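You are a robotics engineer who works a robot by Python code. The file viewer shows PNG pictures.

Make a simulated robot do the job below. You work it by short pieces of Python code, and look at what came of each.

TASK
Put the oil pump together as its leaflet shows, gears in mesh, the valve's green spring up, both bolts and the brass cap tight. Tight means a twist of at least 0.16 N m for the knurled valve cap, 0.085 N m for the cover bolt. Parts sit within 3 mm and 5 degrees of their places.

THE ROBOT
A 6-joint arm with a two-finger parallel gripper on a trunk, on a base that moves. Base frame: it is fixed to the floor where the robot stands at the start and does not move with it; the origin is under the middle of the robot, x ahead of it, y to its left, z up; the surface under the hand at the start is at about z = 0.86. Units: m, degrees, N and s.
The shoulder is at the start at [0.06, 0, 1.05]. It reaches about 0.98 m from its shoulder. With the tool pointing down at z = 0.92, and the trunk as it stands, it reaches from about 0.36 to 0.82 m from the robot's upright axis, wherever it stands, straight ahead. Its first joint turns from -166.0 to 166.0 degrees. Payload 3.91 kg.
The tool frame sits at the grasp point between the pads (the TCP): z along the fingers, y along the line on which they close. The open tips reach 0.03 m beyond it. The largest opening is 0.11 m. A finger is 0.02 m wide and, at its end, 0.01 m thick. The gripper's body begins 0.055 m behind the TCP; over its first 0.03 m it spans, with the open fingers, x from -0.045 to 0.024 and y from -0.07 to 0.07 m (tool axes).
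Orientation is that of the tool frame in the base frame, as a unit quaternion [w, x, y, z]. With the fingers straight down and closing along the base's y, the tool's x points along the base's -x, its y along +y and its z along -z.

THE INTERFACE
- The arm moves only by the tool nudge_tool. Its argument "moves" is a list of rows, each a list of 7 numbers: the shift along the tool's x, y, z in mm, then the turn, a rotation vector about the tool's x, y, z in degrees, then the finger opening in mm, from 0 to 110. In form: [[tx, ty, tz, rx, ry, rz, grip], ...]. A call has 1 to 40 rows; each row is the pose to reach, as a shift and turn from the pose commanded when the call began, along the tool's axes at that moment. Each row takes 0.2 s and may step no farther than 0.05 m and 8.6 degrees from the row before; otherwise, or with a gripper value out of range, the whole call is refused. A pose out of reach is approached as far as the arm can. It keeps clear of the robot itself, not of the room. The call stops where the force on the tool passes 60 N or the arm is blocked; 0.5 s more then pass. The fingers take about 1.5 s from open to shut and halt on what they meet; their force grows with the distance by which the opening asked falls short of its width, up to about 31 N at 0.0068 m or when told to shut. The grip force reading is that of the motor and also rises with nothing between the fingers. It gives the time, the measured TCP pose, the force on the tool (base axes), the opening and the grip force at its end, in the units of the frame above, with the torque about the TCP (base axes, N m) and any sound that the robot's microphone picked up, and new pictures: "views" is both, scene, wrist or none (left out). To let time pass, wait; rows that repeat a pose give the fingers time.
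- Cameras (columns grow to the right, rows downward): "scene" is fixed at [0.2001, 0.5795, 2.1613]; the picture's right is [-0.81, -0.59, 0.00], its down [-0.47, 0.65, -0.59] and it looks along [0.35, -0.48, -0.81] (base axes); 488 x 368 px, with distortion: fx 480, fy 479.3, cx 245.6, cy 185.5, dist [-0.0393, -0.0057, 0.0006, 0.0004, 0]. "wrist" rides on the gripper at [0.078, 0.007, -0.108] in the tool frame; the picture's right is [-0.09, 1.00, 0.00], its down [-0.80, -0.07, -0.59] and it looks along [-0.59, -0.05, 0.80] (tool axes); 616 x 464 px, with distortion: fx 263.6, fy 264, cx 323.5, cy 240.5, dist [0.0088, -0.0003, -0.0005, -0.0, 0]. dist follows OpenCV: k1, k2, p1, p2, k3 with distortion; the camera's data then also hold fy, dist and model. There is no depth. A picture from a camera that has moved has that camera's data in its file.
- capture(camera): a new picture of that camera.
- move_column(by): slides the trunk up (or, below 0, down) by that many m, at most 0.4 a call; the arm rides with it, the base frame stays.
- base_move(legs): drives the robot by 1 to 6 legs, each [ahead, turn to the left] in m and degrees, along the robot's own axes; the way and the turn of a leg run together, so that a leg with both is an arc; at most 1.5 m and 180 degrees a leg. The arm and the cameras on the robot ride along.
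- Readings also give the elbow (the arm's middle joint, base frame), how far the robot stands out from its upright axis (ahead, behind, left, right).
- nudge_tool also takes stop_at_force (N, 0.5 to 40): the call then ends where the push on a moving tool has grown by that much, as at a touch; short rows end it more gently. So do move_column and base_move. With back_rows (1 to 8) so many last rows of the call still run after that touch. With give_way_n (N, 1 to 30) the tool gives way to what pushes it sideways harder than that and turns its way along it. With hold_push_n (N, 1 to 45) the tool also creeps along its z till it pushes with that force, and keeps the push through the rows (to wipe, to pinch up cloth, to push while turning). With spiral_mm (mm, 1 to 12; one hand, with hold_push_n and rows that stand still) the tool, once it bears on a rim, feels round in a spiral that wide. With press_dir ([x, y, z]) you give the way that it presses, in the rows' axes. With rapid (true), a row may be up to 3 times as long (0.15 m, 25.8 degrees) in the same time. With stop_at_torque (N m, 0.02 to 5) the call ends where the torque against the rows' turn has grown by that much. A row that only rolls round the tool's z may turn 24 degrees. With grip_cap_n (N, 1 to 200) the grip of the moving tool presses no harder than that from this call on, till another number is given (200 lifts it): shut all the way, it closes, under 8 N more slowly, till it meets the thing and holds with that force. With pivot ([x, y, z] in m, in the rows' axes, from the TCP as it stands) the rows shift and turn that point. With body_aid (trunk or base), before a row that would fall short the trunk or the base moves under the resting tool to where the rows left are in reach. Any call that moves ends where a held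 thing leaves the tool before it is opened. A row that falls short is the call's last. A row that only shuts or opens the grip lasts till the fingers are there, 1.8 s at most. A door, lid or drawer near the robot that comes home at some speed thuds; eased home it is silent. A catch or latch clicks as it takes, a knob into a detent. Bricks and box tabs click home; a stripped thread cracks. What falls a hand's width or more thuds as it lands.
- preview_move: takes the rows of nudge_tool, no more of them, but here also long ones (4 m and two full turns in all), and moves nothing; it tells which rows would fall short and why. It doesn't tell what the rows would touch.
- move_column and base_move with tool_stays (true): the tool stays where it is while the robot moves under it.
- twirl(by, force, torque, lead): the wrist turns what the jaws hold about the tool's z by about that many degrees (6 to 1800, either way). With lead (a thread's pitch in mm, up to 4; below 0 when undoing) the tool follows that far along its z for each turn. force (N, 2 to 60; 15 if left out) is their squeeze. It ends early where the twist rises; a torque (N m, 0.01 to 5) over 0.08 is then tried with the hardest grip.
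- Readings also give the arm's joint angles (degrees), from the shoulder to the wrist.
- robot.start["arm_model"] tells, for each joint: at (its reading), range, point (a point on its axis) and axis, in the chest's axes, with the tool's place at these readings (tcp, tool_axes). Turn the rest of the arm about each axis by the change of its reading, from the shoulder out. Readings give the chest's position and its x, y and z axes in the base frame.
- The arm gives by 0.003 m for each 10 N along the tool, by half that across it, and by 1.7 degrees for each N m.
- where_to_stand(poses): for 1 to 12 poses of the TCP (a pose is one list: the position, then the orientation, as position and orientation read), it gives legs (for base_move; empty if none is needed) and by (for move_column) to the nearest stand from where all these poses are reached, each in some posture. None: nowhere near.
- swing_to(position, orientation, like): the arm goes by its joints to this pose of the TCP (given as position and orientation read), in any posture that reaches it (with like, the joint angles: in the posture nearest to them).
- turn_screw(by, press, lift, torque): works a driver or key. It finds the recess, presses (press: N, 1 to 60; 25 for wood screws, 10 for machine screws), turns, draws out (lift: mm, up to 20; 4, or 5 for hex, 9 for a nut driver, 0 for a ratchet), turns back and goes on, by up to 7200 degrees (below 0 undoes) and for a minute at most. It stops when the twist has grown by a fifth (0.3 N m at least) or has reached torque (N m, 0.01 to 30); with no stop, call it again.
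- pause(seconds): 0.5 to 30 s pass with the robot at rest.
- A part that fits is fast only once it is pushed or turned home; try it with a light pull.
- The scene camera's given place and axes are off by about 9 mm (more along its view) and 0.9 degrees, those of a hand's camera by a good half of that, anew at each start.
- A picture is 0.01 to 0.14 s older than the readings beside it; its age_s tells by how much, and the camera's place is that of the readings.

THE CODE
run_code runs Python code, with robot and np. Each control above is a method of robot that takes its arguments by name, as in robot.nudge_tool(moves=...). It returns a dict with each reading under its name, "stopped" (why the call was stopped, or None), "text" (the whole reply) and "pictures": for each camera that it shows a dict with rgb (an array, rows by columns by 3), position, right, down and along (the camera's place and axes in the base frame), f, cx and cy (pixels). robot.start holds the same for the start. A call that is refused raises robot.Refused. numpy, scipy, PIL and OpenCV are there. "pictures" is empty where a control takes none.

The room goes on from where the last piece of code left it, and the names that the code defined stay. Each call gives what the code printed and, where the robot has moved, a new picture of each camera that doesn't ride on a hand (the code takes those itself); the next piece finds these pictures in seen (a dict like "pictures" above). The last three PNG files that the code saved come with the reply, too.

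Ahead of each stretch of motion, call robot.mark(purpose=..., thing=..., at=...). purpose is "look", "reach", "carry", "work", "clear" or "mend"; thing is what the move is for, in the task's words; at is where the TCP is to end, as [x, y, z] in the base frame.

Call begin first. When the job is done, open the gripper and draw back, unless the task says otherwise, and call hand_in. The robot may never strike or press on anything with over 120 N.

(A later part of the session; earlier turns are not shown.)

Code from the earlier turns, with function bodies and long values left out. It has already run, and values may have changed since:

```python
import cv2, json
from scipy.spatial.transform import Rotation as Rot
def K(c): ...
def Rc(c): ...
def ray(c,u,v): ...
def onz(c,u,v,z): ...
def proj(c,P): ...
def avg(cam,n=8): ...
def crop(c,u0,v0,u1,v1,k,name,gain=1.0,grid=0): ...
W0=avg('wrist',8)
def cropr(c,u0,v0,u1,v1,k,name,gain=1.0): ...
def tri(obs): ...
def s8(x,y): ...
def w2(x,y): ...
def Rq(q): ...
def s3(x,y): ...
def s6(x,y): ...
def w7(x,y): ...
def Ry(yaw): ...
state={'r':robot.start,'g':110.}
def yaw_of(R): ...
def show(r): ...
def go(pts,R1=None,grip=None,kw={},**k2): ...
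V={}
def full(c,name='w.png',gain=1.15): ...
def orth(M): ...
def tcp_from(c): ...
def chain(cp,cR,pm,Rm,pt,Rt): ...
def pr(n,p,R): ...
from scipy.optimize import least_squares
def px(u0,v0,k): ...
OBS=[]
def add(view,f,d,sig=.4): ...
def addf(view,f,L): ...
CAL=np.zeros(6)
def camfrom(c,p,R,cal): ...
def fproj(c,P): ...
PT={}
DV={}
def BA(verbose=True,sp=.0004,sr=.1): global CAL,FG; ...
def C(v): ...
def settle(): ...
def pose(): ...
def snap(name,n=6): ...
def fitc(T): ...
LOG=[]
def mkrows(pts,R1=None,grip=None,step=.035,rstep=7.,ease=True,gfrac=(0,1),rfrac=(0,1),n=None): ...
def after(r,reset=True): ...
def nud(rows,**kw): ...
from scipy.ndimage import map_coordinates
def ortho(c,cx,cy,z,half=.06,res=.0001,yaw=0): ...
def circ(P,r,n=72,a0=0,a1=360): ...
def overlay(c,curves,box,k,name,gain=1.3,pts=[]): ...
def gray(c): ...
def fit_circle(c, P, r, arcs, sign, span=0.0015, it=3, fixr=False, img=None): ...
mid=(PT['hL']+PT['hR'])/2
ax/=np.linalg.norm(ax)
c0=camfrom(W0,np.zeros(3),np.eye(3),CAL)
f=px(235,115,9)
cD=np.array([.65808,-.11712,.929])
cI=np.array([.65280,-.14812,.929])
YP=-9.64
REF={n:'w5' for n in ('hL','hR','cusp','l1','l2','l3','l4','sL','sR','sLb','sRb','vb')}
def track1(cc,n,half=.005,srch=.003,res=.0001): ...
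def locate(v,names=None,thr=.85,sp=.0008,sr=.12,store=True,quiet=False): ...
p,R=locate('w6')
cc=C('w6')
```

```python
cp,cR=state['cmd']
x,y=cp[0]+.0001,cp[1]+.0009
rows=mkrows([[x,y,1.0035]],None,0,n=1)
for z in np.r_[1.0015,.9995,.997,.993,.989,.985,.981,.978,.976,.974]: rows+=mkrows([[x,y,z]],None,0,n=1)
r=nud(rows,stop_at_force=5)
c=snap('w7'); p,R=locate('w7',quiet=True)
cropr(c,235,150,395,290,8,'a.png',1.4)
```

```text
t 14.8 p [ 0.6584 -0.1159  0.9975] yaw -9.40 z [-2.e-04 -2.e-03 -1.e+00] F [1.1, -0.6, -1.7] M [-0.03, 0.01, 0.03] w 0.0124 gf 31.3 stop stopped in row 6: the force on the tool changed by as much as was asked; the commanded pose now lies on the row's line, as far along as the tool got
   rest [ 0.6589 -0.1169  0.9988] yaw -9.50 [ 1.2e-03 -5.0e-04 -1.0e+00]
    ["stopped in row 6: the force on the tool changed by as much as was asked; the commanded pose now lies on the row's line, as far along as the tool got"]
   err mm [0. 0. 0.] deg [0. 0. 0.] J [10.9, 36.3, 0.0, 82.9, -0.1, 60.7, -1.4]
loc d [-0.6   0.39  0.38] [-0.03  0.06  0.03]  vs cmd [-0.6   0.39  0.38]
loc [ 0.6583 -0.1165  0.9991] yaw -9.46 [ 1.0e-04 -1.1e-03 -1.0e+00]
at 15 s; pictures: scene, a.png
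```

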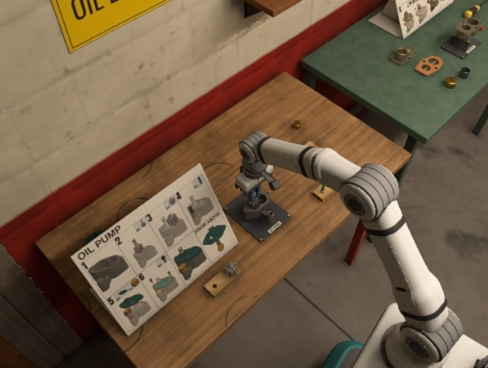

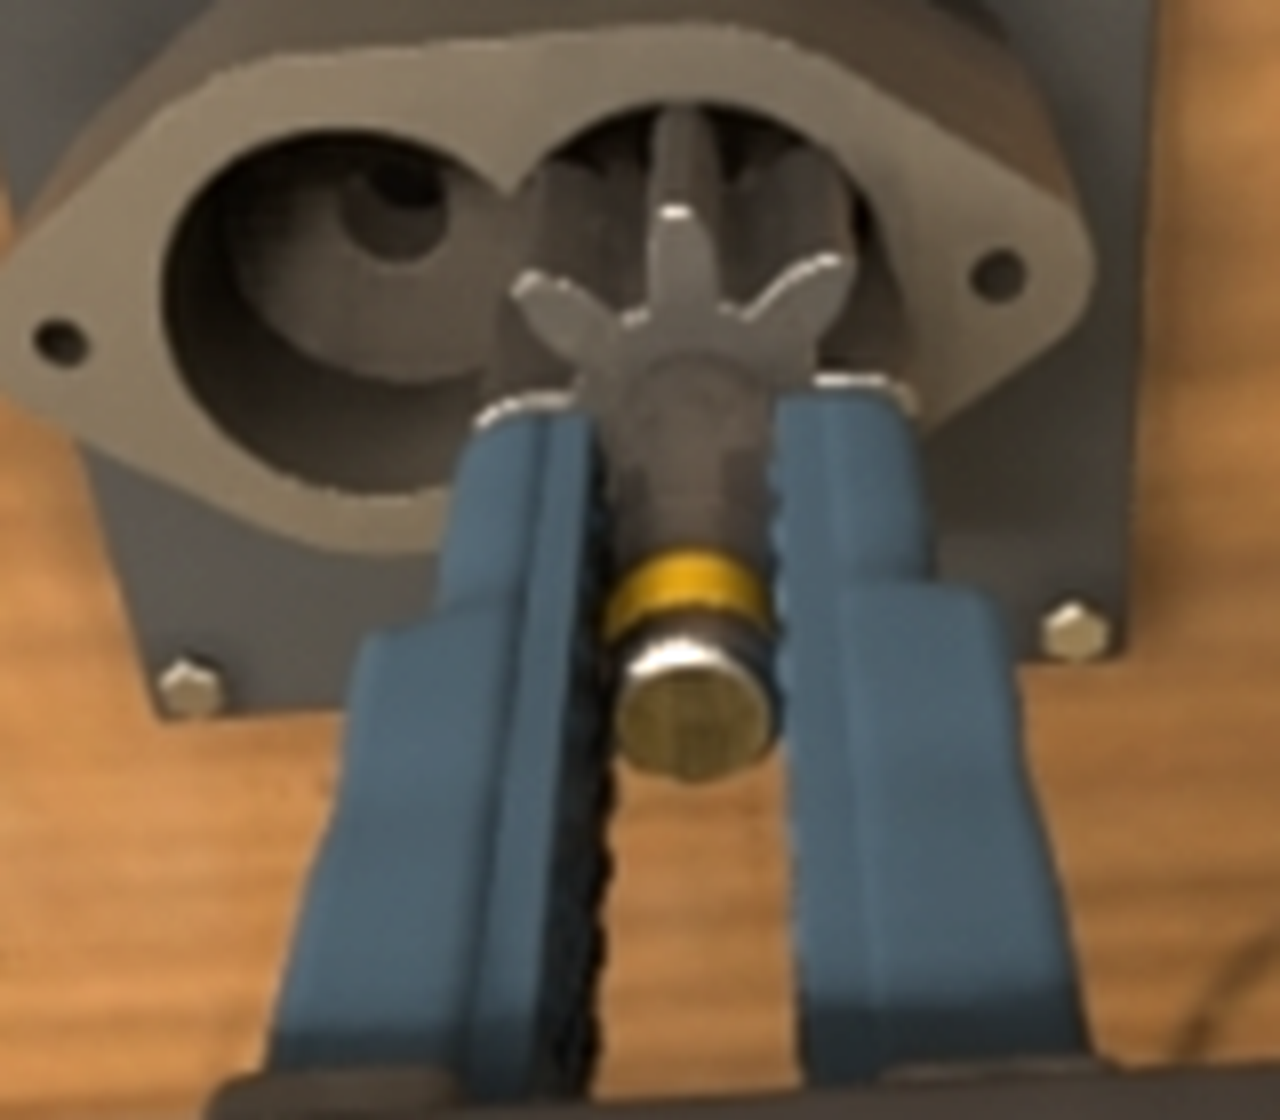

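```python
state['cmd']=(np.array([x,y,.9988]),cR)
def nud(rows,**kw):
    r=robot.nudge_tool(moves=rows,**kw); state['g']=rows[-1][6]
    p0,R0=state['cmd']; l=np.array(rows[-1])
    state['cmd']=(p0+R0@l[:3]/1000,R0@Rot.from_rotvec(l[3:6],degrees=True).as_matrix())
    bad=bool(r['stopped']) or any(k in kw for k in('hold_push_n','give_way_n'))
    after(r,False)
    if bad:
        pm=(np.array(r['position'])+state['pose'][0])/2
        import re
        m=re.search(r'row (\d+)',r['stopped'] or '')
        if m and "row's line" in r['stopped']:
            i=int(m.group(1))-1; a=np.array(rows[i-1]) if i>0 else np.zeros(7); b=np.array(rows[i])
            A=p0+R0@a[:3]/1000; B=p0+R0@b[:3]/1000; d=B-A
            t=(pm-A)@d/(d@d) if d@d>1e-10 else .5
            tt=np.clip(t,0,1)
            state['cmd']=(A+t*d,R0@Rot.from_rotvec((a+(b-a)*tt)[3:6],degrees=True).as_matrix()); state['g']=b[6]
        else: state['cmd']=(pm,state['pose'][1])
    e=state['pose'][0]-state['cmd'][0]; er=Rot.from_matrix(state['pose'][1]@state['cmd'][1].T).as_rotvec(degrees=True)
    print('   cmd',state['cmd'][0].round(4),'err mm',(e*1e3).round(1),'deg',er.round(2),'J',r['joint angles']); LOG.append((state['cmd'],state['pose'],r['joint angles'],bad))
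    return r
y-=.0005
rows=[]
for z in np.r_[.997,.994,.991,.988,.985,.982,.979,.977,.975,.973]: rows+=mkrows([[x,y,z]],None,0,n=1)
r=nud(rows,stop_at_force=6)
c=snap('w8'); p,R=locate('w8',quiet=True)
cropr(c,235,150,395,290,8,'a.png',1.4)
```

```text
t 17.0 p [ 0.6587 -0.117   0.974 ] yaw -9.52 z [ 0.0037 -0.0043 -1.    ] F [0.6, -0.9, 2.5] M [0.03, 0.02, 0.01] w 0.0124 gf 31.0 stop None
   rest [ 0.6565 -0.1164  0.9738] yaw -9.47 [ 0.0013 -0.0029 -1.    ]
   cmd [ 0.6584 -0.1167  0.973 ] err mm [-1.9  0.3  0.8] deg [-0.17 -0.08  0.17] J [10.9, 37.8, 0.0, 84.3, -0.2, 57.6, -1.3]
loc d [ 1.84 -0.52  0.49] [-0.07 -0.01  0.  ]  vs cmd [-0.09 -0.18  1.31]
loc [ 0.6583 -0.1169  0.9743] yaw -9.47 [ 0.0016 -0.0041 -1.    ]
at 17 s; pictures: scene, a.png
```

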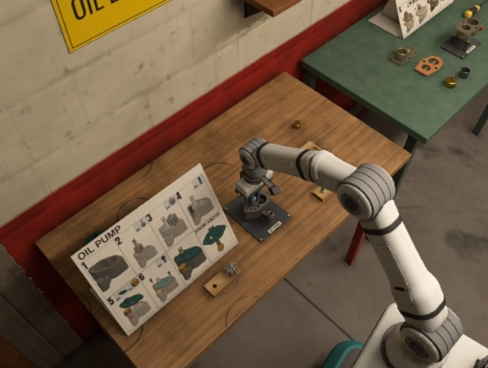

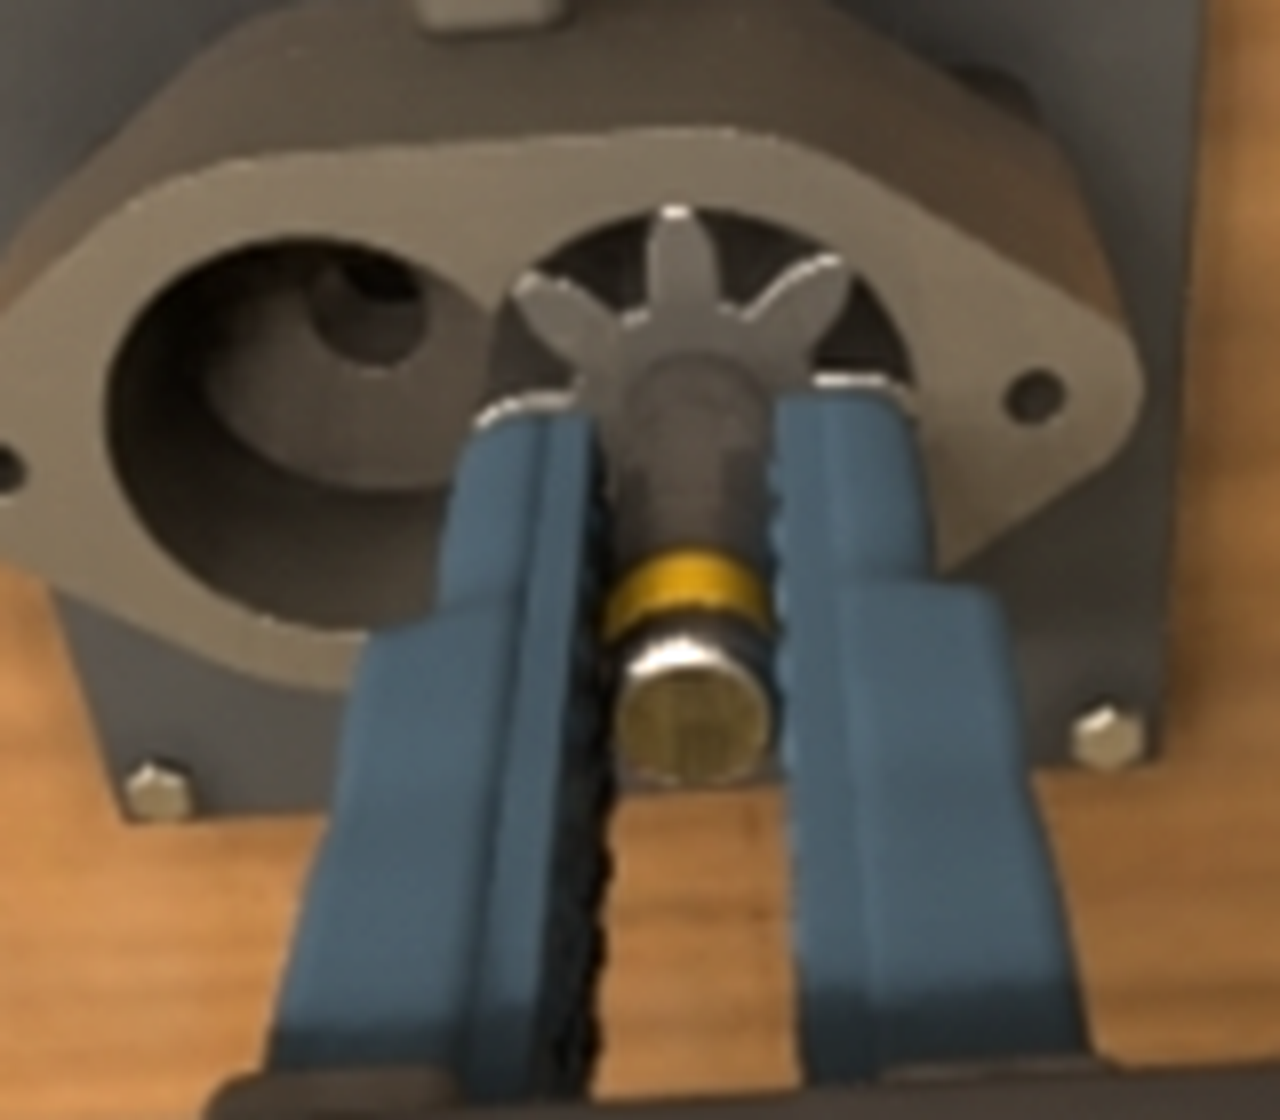

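```python
robot.mark(purpose='clear',thing='drive gear',at=[x,y,1.015])
rows=mkrows([[x,y,.974]],None,26,n=1)
nud(rows+[rows[0]])
it=PT['it'].copy()
robot.mark(purpose='reach',thing='idler gear',at=[it[0],it[1],.937])
r=go([[x,y,1.0],[x-.004,y+.012,1.022],[.612,.02,1.02],[it[0],it[1],.975]],Ry(66.9),26,step=.03,rfrac=(.15,.95))
c=snap('w9'); full(c); cropr(c,250,130,390,270,8,'a.png',1.3)
```

```text
t 17.6 p [ 0.6589 -0.116   0.9735] yaw -9.52 z [ 0.0038 -0.0023 -1.    ] F [0.8, -0.6, -0.5] M [0.02, 0.01, 0.02] w 0.0263 gf 0.1 stop None
   rest [ 0.6576 -0.1165  0.9731] yaw -9.43 [ 0.0018 -0.0021 -1.    ]
   cmd [ 0.6584 -0.1167  0.974 ] err mm [-0.8  0.2 -0.9] deg [-0.12 -0.1   0.21] J [10.9, 37.8, 0.0, 84.4, -0.1, 57.6, -1.4]
t 21.8 p [0.5907 0.0895 0.9742] yaw 67.00 z [ 0.0011 -0.0017 -1.    ] F [0.2, -1.2, 0.3] M [0.0, -0.01, -0.01] w 0.0263 gf 0.0 stop None
   rest [0.591  0.0878 0.9755] yaw 67.07 [-0.0017 -0.0017 -1.    ]
   cmd [0.5925 0.0881 0.975 ] err mm [-1.5 -0.3  0.5] deg [-0.1   0.1   0.17] J [-9.4, 28.9, 0.0, 99.9, -0.1, 51.3, -57.5]
at 22 s; pictures: scene, w.png, a.png
```

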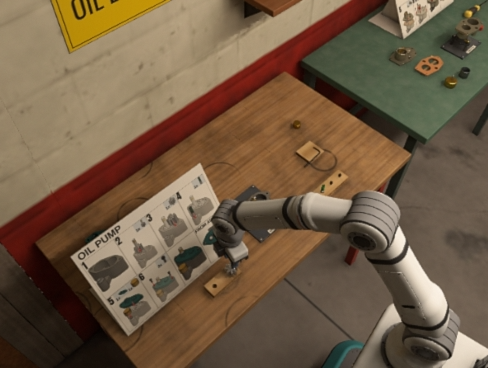

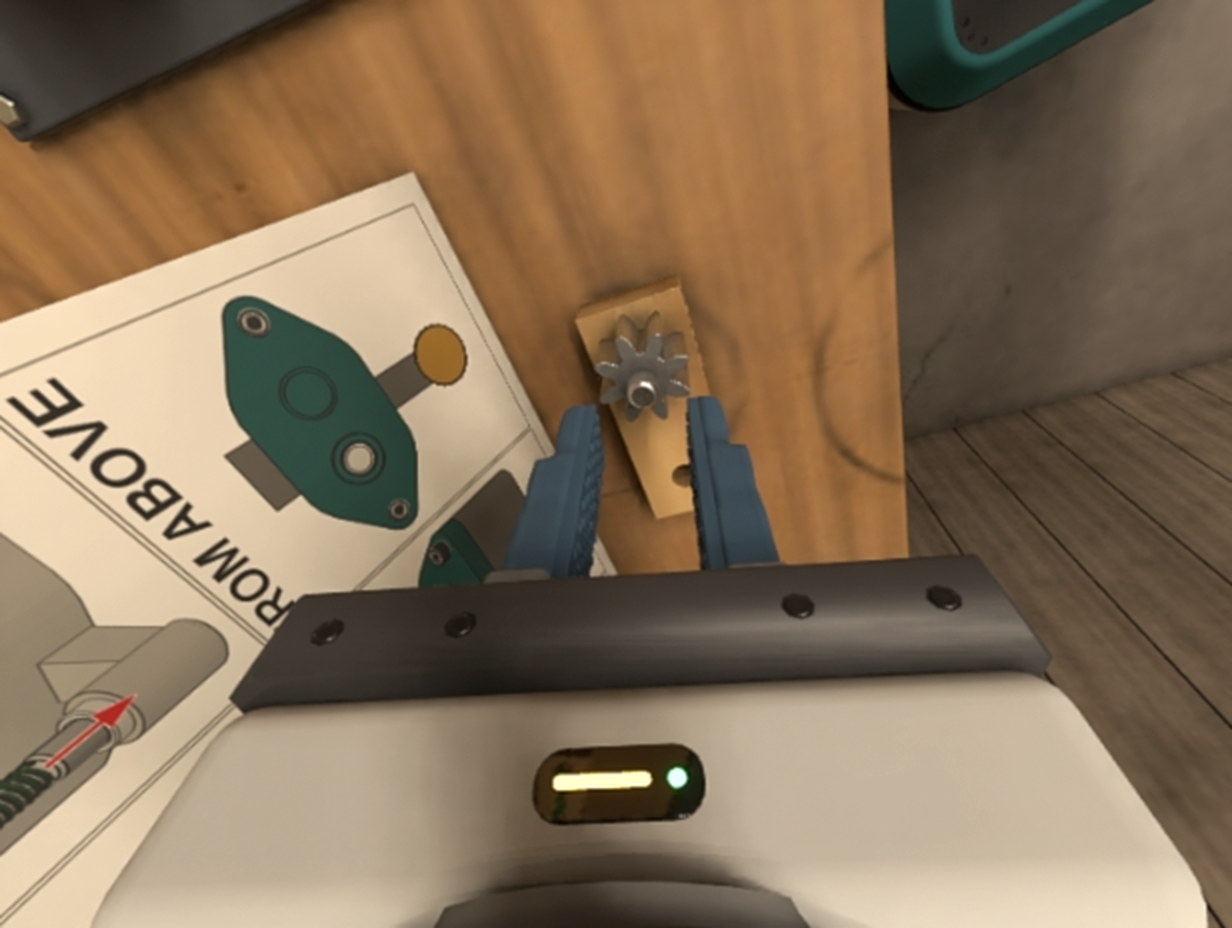

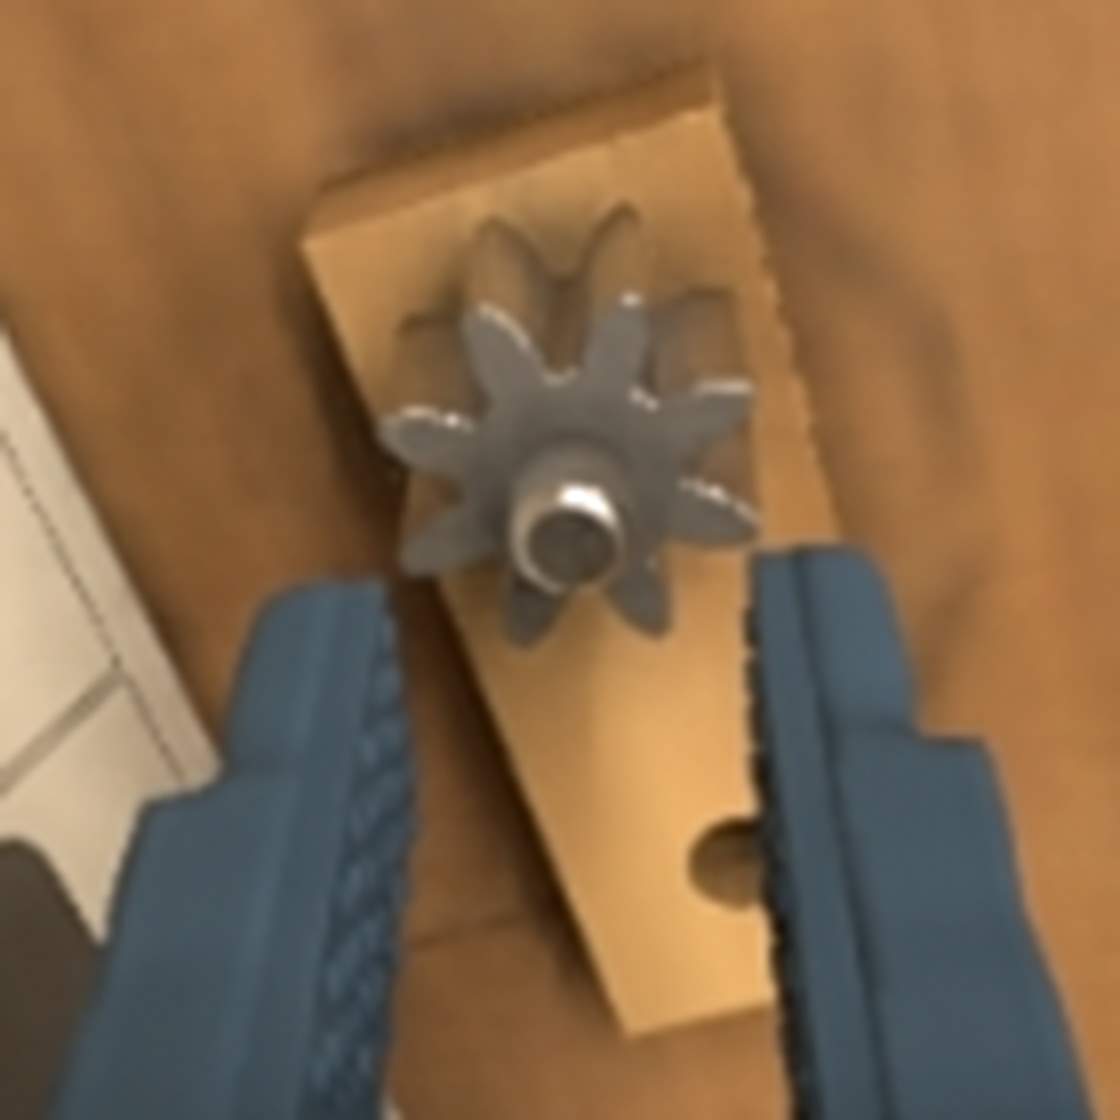

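```python
add('w9',px(250,130,8),dict(it=(572,548),i2=(657,633),i1=(758,527),i0=(750,387),i7=(633,298),i6=(480,305),i5=(385,432),i4=(404,566),i3=(520,645),b1=(719,104)),.45)
addf('w9',px(250,130,8),[(1,-1,387,578),(1,1,750,551)])
add('w9',px(0,0,2),dict(lf=(413,173)),.7); add('w2',px(0,0,2),dict(lf=(358,432)),.7); add('w1',px(0,0,2),dict(lf=(780,339)),.7); add('w5',px(0,0,2),dict(lf=(864,192)),.7); add('w3',px(0,0,2),dict(lf=(342,504)),.7)
CM={'w1':[0.5856,-0.0745,1.0505],'w2':[0.6124,0.1605,1.0008],'w3':[0.6,0.1548,0.9514],'w5':LOG[1][0][0],'w6':LOG[2][0][0],'w9':state['cmd'][0]}
BA(sp=.0008,sr=.12)
for v in CM: print(v,'est-cmd',((V[v]['p']+DV[v][:3]-CM[v])*1e3).round(1))
```

```text
cal mm [ 8.3   1.85 -7.86] +- [0.6  0.45 1.18] deg [ 0.03  0.21 -0.2 ] +- [0.14 0.18 0.1 ] fg [ 9.53  1.09 30.27] cost 51.75794776393806 399
w0 [-0.    0.45  0.35] [ 0.07 -0.01  0.01]
w1 [ 0.19 -0.22 -0.48] [-0.02  0.   -0.02]
w2 [-0.38  0.94 -0.35] [-0.04  0.   -0.01]
w3 [ 0.32 -0.27  1.08] [ 0.01 -0.01 -0.01]
w5 [-0.26 -0.14 -0.9 ] [ 0.04 -0.02  0.03]
w6 [-0.   -0.19  1.1 ] [ 0.01  0.01 -0.06]
w7 [-0.84  0.55 -0.3 ] [0.   0.04 0.04]
w8 [ 1.54 -0.27 -0.12] [-0.04 -0.03  0.01]
w9 [-0.24 -0.75 -0.14] [-0.03 -0.    0.01]
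b1 [0.5668 0.0703 0.8799]; b2 [0.5851 0.1784 0.8803]; cap [ 0.7525 -0.5301  0.8812]; cusp [ 0.6436 -0.1302  0.9287]; d0 [0.5846 0.1561 0.9055]; d1 [0.5919 0.1683 0.9052]; d6 [0.6    0.1349 0.9053]; d7 [0.5875 0.1425 0.9054]; hL [ 0.6623 -0.0882  0.9287]; hR [ 0.6471 -0.1766  0.9289]; i0 [0.5729 0.0882 0.9051]; i1 [0.5784 0.1013 0.9052]; i2 [0.592  0.1071 0.9055]; i3 [0.6052 0.1017 0.9058]; i4 [0.6107 0.0884 0.9058]; i5 [0.605  0.0753 0.9065]; i6 [0.5913 0.0696 0.9056]; i7 [0.5785 0.0751 0.9055]; it [0.592  0.0884 0.9194]; k2 [ 0.6882 -0.4237  0.8698]; k3 [ 0.6726 -0.4869  0.8769]; l1 [ 0.566  -0.1436  0.8685]; l2 [ 0.5749 -0.0918  0.8686]; l3 [ 0.5868 -0.0938  0.8696]; l4 [ 0.5783 -0.1455  0.8691]; lf [ 0.6369 -0.0079  0.8669]; r2 [ 0.504  -0.2921  0.8791]; r3 [ 0.5469 -0.2993  0.8801]; sL [ 0.5867 -0.058   0.8717]; sLb [ 0.7453 -0.0853  0.8707]; sR [ 0.5656 -0.1801  0.8718]; sRb [ 0.7244 -0.2084  0.8695]; st [0.6036 0.1534 0.9494]; vb [ 0.5957 -0.1221  0.9274]; vt [ 0.5216 -0.3169  0.916 ]; 
big [('w2', 'f1-1', [0.9, -0.5]), ('w2', 'f-1-1', [0.6, -1.0])]
w1 est-cmd [ 2.3 -2.4 -0.2]
w2 est-cmd [ 2.  -1.4  1.2]
w3 est-cmd [ 0.  -0.5  0.5]
w5 est-cmd [ 1.4  0.3 -0.7]
w6 est-cmd [-0.1 -0.7 -1. ]
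w9 est-cmd [-1.7 -1.1  0.3]
at 22 s; pictures: none, as the robot has not moved
```

```python
it=PT['it'].copy()
rows=mkrows([[it[0]+.0003,it[1]+.0004,.938]],Ry(66.9),17,step=.012)
rows.append(rows[-1][:6]+[0.])
r=nud(rows)
c=snap('w10'); cropr(c,250,150,390,290,8,'a.png',1.3)
```

```text
t 23.7 p [0.5936 0.0901 0.9375] yaw 67.00 z [ 0.0011 -0.0017 -1.    ] F [0.3, -1.1, 1.5] M [-0.03, -0.01, -0.01] w 0.0102 gf 31.0 stop None
   rest [0.5936 0.0874 0.9373] yaw 66.99 [-7.0e-04 -1.7e-03 -1.0e+00]
   cmd [0.5923 0.0888 0.938 ] err mm [ 1.3 -1.4 -0.7] deg [-0.1   0.04  0.09] J [-9.5, 32.2, 0.0, 101.1, -0.1, 46.7, -57.3]
at 24 s; pictures: scene, a.png
```

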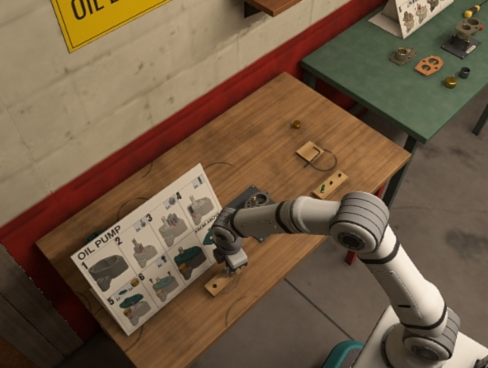

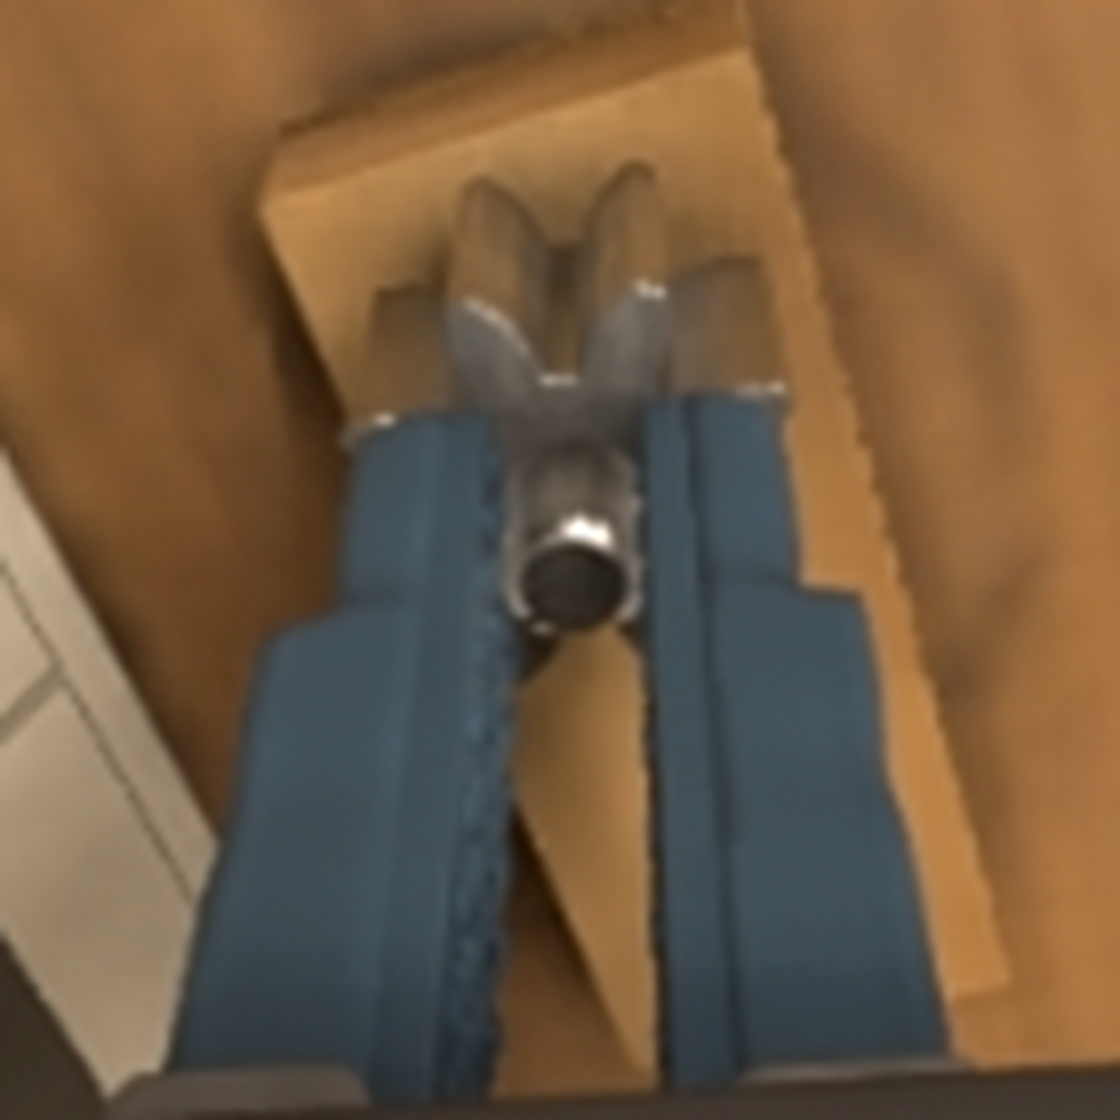

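```python
def refit_chambers():
    global cD,cI
    mid=(PT['hL']+PT['hR'])/2; ax=PT['hL']-PT['hR']; ax[2]=0; ax/=np.linalg.norm(ax)
    a=[fit_circle(C(v),mid+.0157*ax,.0192,[(75,215)],1)[0] for v in('w5','w6')]
    b=[fit_circle(C(v),mid-.0157*ax,.0192,[(125,340)],1)[0] for v in('w5','w6','w7')]
    cD=np.mean(a,0);cI=np.mean(b,0);print(cD,cI,mid+.0157*ax,mid-.0157*ax)
refit_chambers()
robot.mark(purpose='carry',thing='idler gear',at=[cI[0],cI[1],.961])
p=state['cmd'][0]
r=go([[p[0],p[1],.962],[p[0]+.001,p[1]-.004,.99],[.603,0.0,1.03],[.632,-.125,1.042],[cI[0],cI[1],1.03]],Ry(80.4),0,step=.03,rfrac=(.2,.9))
c=snap('w11'); full(c); p,R=locate('w11'); cropr(c,240,110,400,270,7,'a.png',1.3)
```

```text
[ 0.6576281  -0.11676767  0.9288174 ] [ 0.65224827 -0.14781675  0.9288174 ] [ 0.65739527 -0.11692975  0.9288174 ] [ 0.65207803 -0.14787627  0.9288174 ]
t 27.0 p [ 0.6519 -0.1463  1.0278] yaw 80.51 z [-7.2e-03 -8.0e-04 -1.0e+00] F [-0.1, 0.3, -0.5] M [-0.01, -0.03, 0.01] w 0.0102 gf 31.0 stop None
   rest [ 0.6514 -0.1485  1.0283] yaw 80.50 [-0.0053 -0.0028 -1.    ]
   cmd [ 0.6522 -0.1478  1.03  ] err mm [-0.8 -0.7 -1.7] deg [-0.16  0.3   0.1 ] J [13.9, 34.9, 0.0, 80.3, -0.1, 65.1, -94.3]
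[('hR', 0.99, [0.4, 0.5]), ('l1', 1.0, [-0.2, -0.1]), ('l4', 1.0, [0.2, 0.4]), ('sR', 0.92, [-0.1, -0.0]), ('sLb', 0.91, [0.1, -0.2]), ('sRb', 0.92, [-0.6, -0.4])]
loc d [-0.15  1.17  1.1 ] [-0.07 -0.01 -0.16]  vs cmd [-0.97  0.48 -0.56]
loc [ 0.6513 -0.1473  1.0294] yaw 80.34 [-0.005  -0.0041 -1.    ]
at 27 s; pictures: scene, w.png, a.png
```

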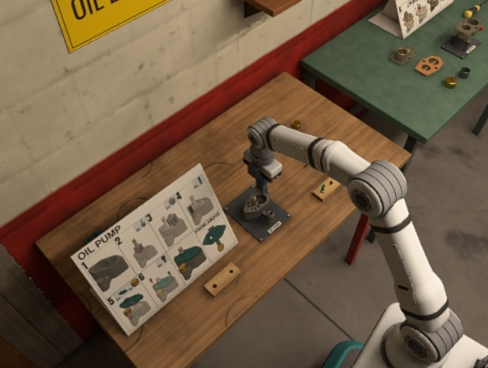

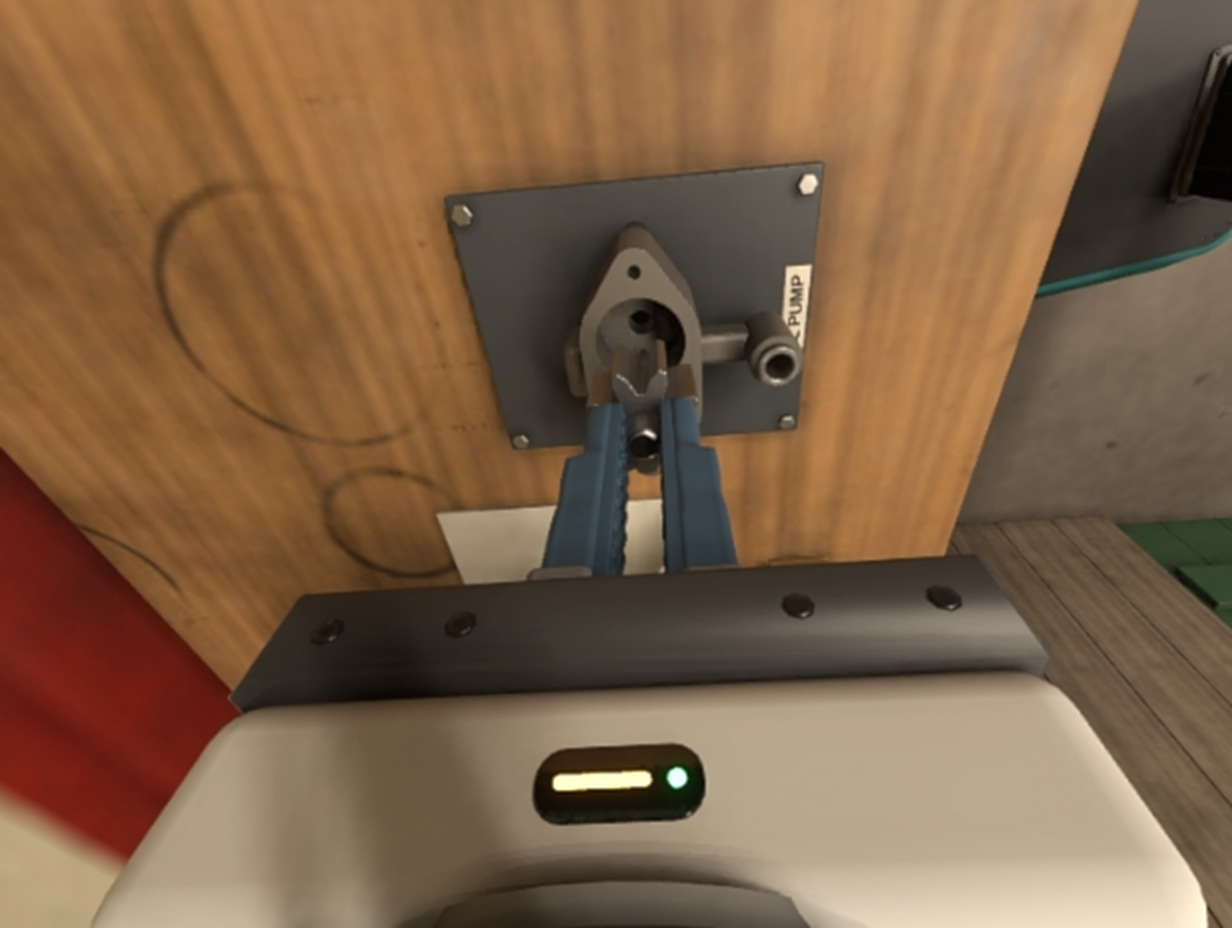

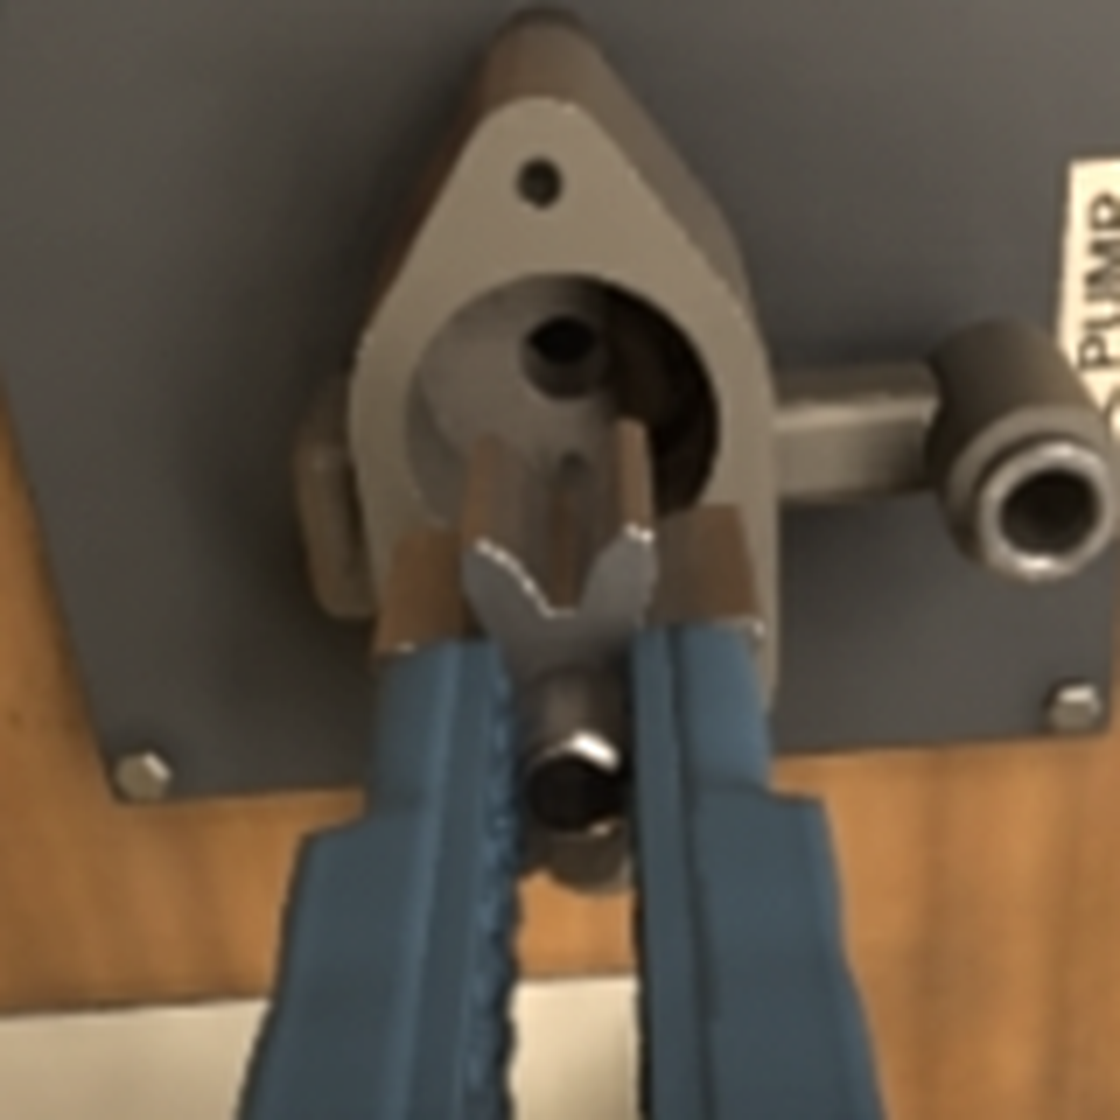

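```python
add('w11',px(240,110,7),dict(vb=(1050,511),sL=(1072,708)),.4)
BA(False,sp=.0008,sr=.12); refit_chambers()
c0=camfrom(W0,np.zeros(3),np.eye(3),CAL)
f=px(240,110,7); f10=px(250,150,8)
for n,uv in dict(i6=f10(472,302),i7=f10(650,288),i0=f10(787,392),i5=f10(345,436),i6n=f(483,544),i7n=f(640,531)).items():
    print(n,[(onz(c0,*uv,z)*1e3).round(1) for z in (.032,.033)])
print('top',[(onz(c0,*f10(574,586),z)*1e3).round(1) for z in (.018,.019)],[(onz(c0,*f(575,790),z)*1e3).round(1) for z in (.018,.019)])
print('bot',[(onz(c0,*uv,.058)*1e3).round(1) for uv in (f10(477,178),f10(643,162),f(490,433),f(633,420))])
print(fit_circle(C('w11'),cI,.0192,[(180,345)],1))
```

```text
cal mm [ 8.19  1.77 -7.6 ] +- [0.51 0.35 1.15] deg [ 0.01  0.2  -0.2 ] +- [0.1  0.14 0.09] fg [ 9.52  1.03 30.27] cost 54.35113035636643 421
big [('w2', 'f1-1', [0.9, -0.5]), ('w2', 'f-1-1', [0.6, -1.0])]
[ 0.65798412 -0.11700106  0.9281348 ] [ 0.65259005 -0.14809874  0.9281348 ] [ 0.65773548 -0.11721722  0.9281348 ] [ 0.65244675 -0.14816863  0.9281348 ]
i6 [array([18.1, -6.2, 32. ]), array([17.6, -6.3, 33. ])]
i7 [array([18. ,  7.3, 32. ]), array([17.6,  7.3, 33. ])]
i0 [array([ 8.5, 17.3, 32. ]), array([ 7.9, 17.4, 33. ])]
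i5 [array([  7.6, -17.5,  32. ]), array([  7.1, -17.7,  33. ])]
i6n [array([18.1, -6.2, 32. ]), array([17.6, -6.3, 33. ])]
i7n [array([18.1,  7.4, 32. ]), array([17.7,  7.4, 33. ])]
top [array([ 1. ,  0.1, 18. ]), array([ 0.4,  0.1, 19. ])] [array([ 1.3,  0.4, 18. ]), array([ 0.7,  0.3, 19. ])]
bot [array([17.5, -7. , 58. ]), array([17.7,  7.3, 58. ]), array([17.7, -6.7, 58. ]), array([17.8,  7.3, 58. ])]
(array([ 0.65267086, -0.14855709,  0.9281348 ]), np.float64(0.019033846276680685), 0.079)
at 27 s; pictures: none, as the robot has not moved
```

```python
r=go([[.6529,-.1476,.989]],Ry(80.36),0,step=.014)
c=snap('w12'); p,R=locate('w12'); 
gb=p+R@[.0006,.00015,.058]; ce=fit_circle(C('w12'),cI,.0192,[(195,345)],1); print('gear bottom',gb,'chamber',cI,ce)
overlay(C('w12'),[circ(cI,.01913),circ(gb,.0187)],(260,130,380,260),9,'a.png')
```

```text
t 28.2 p [ 0.6542 -0.146   0.9896] yaw 80.51 z [-7.2e-03 -8.0e-04 -1.0e+00] F [0.7, 0.1, -2.0] M [0.01, -0.02, -0.01] w 0.0102 gf 30.9 stop None
   rest [ 0.6539 -0.1479  0.9903] yaw 80.51 [-0.006  -0.0022 -1.    ]
   cmd [ 0.6529 -0.1476  0.989 ] err mm [ 1.  -0.3  1.3] deg [-0.13  0.34  0.15] J [13.9, 37.2, 0.0, 82.6, -0.1, 60.5, -94.3]
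[('hR', 0.99, [0.2, 0.1]), ('l1', 1.0, [-0.2, -0.1]), ('l4', 1.0, [-0.1, 0.0]), ('sR', 0.92, [0.1, 0.0]), ('sLb', 0.92, [0.1, -0.1]), ('sRb', 0.92, [-0.0, -0.0])]
loc d [-1.02  0.66 -0.46] [-0.02 -0.01 -0.04]  vs cmd [0.01 0.33 0.81]
loc [ 0.6529 -0.1473  0.9898] yaw 80.48 [-0.0059 -0.0026 -1.    ]
gear bottom [ 0.65232333 -0.14799261  0.93181562] chamber [ 0.65259005 -0.14809874  0.9281348 ] (array([ 0.65277219, -0.14843707,  0.9281348 ]), np.float64(0.01914543585215893), 0.107)
at 28 s; pictures: scene, a.png
```

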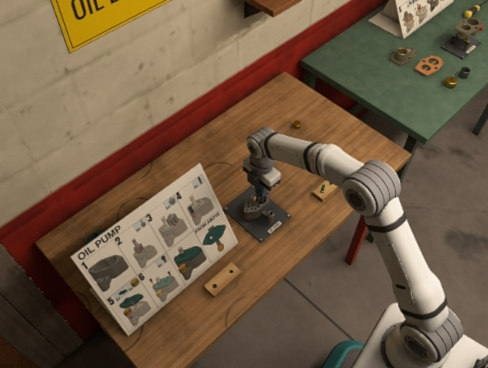

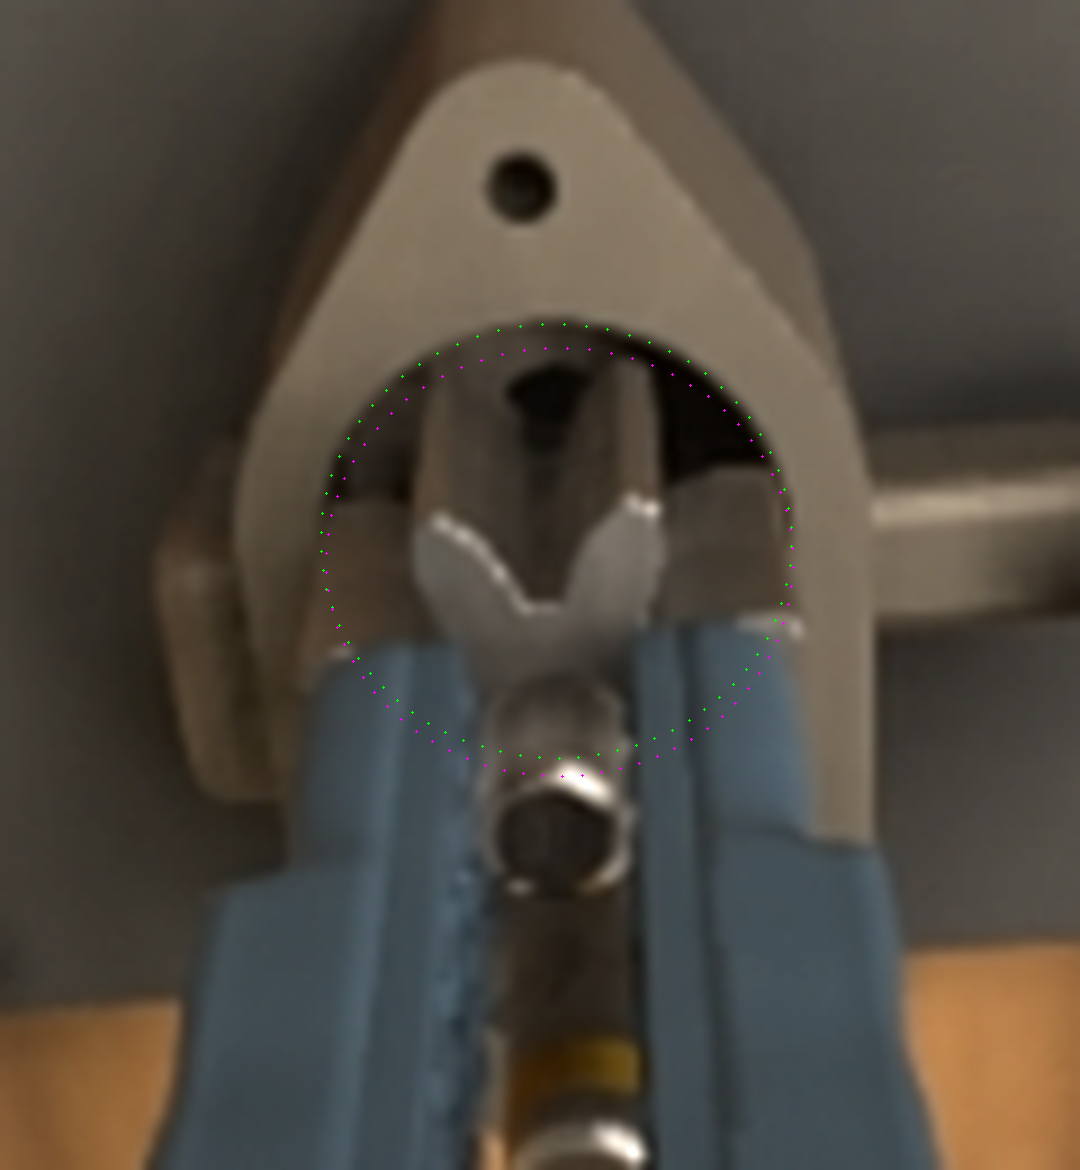

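```python
cp,cR=state['cmd']; x,y=cp[0]+.00035,cp[1]-.0002
rows=[]
for z in np.r_[.988,.9865,.985,.983,.980,.977,.974,.971,.968,.965,.962,.960,.958]: rows+=mkrows([[x,y,z]],None,0,n=1)
r=nud(rows,stop_at_force=6)
c=snap('w13'); p,R=locate('w13',quiet=True)
cropr(c,250,130,390,280,8,'a.png',1.4)
```

```text
t 31.6 p [ 0.6522 -0.1461  0.9598] yaw 80.43 z [ 0.  0. -1.] F [-1.2, 1.0, 0.1] M [0.0, 0.03, 0.03] w 0.0102 gf 30.9 stop stopped in row 13: the force on the tool changed by as much as was asked; the commanded pose now lies on the row's line, as far along as the tool got
   rest [ 0.6535 -0.1478  0.9588] yaw 80.54 [ 0.0027 -0.0026 -1.    ]
    ["stopped in row 13: the force on the tool changed by as much as was asked; the commanded pose now lies on the row's line, as far along as the tool got"]
   cmd [ 0.6532 -0.1478  0.9593] err mm [ 0.3  0.  -0.5] deg [-0.15 -0.15  0.18] J [13.9, 39.0, 0.0, 84.5, 0.0, 56.4, -94.4]
loc d [-0.53  0.1   0.71] [-0.11 -0.02 -0.07]  vs cmd [-0.24  0.13  0.22]
loc [ 0.653  -0.1477  0.9595] yaw 80.46 [ 0.0029 -0.0046 -1.    ]
at 32 s; pictures: scene, a.png
```

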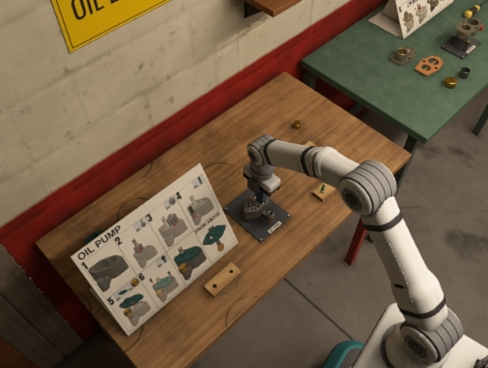

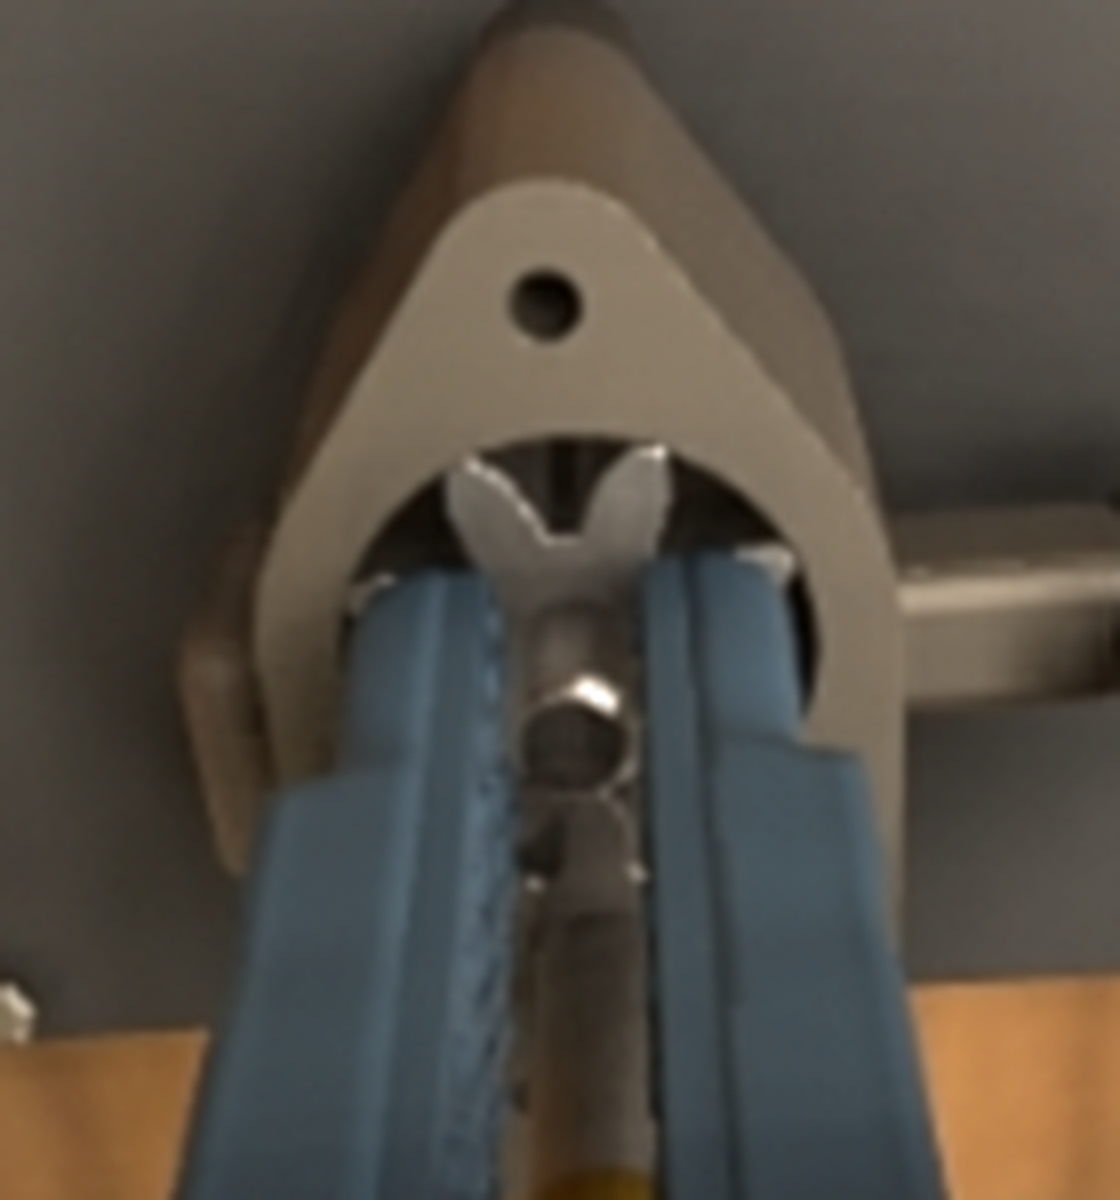

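```python
robot.mark(purpose='clear',thing='idler gear',at=[x,y,.99])
rows=mkrows([[x,y,.960]],None,18,n=1)
nud(rows+[rows[0]])
vt=PT['vt'].copy()
robot.mark(purpose='reach',thing='valve with green spring',at=[vt[0],vt[1],.925])
r=go([[x,y-.001,.98],[x-.012,y-.018,.998],[.55,-.285,.99],[vt[0],vt[1],.968]],Ry(80.4),28,step=.03,gfrac=(.3,.9))
c=snap('w14'); full(c); cropr(c,250,40,390,260,6,'a.png',1.3)
```

```text
t 32.3 p [ 0.6533 -0.1468  0.9582] yaw 80.43 z [ 0.0013 -0.0015 -1.    ] F [-0.2, 0.6, 1.4] M [0.01, 0.01, -0.03] w 0.0183 gf 0.1 stop None
   rest [ 0.653  -0.1476  0.9589] yaw 80.49 [ 0.0022 -0.0022 -1.    ]
   cmd [ 0.6532 -0.1478  0.96  ] err mm [-0.2  0.2 -1.1] deg [-0.12 -0.12  0.13] J [13.9, 39.1, 0.0, 84.4, 0.0, 56.4, -94.3]
t 35.4 p [ 0.522  -0.3176  0.9688] yaw 80.43 z [ 2.8e-03 -2.0e-04 -1.0e+00] F [-0.6, 0.6, -0.9] M [0.0, 0.03, 0.03] w 0.0282 gf 0.0 stop None
   rest [ 0.5235 -0.3185  0.9691] yaw 80.53 [ 4.5e-03 -6.0e-04 -1.0e+00]
   cmd [ 0.5217 -0.3172  0.968 ] err mm [ 1.8 -1.2  1.1] deg [-0.03 -0.26  0.13] J [34.6, 32.1, 0.0, 95.5, 0.2, 52.3, -115.2]
at 35 s; pictures: scene, w.png, a.png
```

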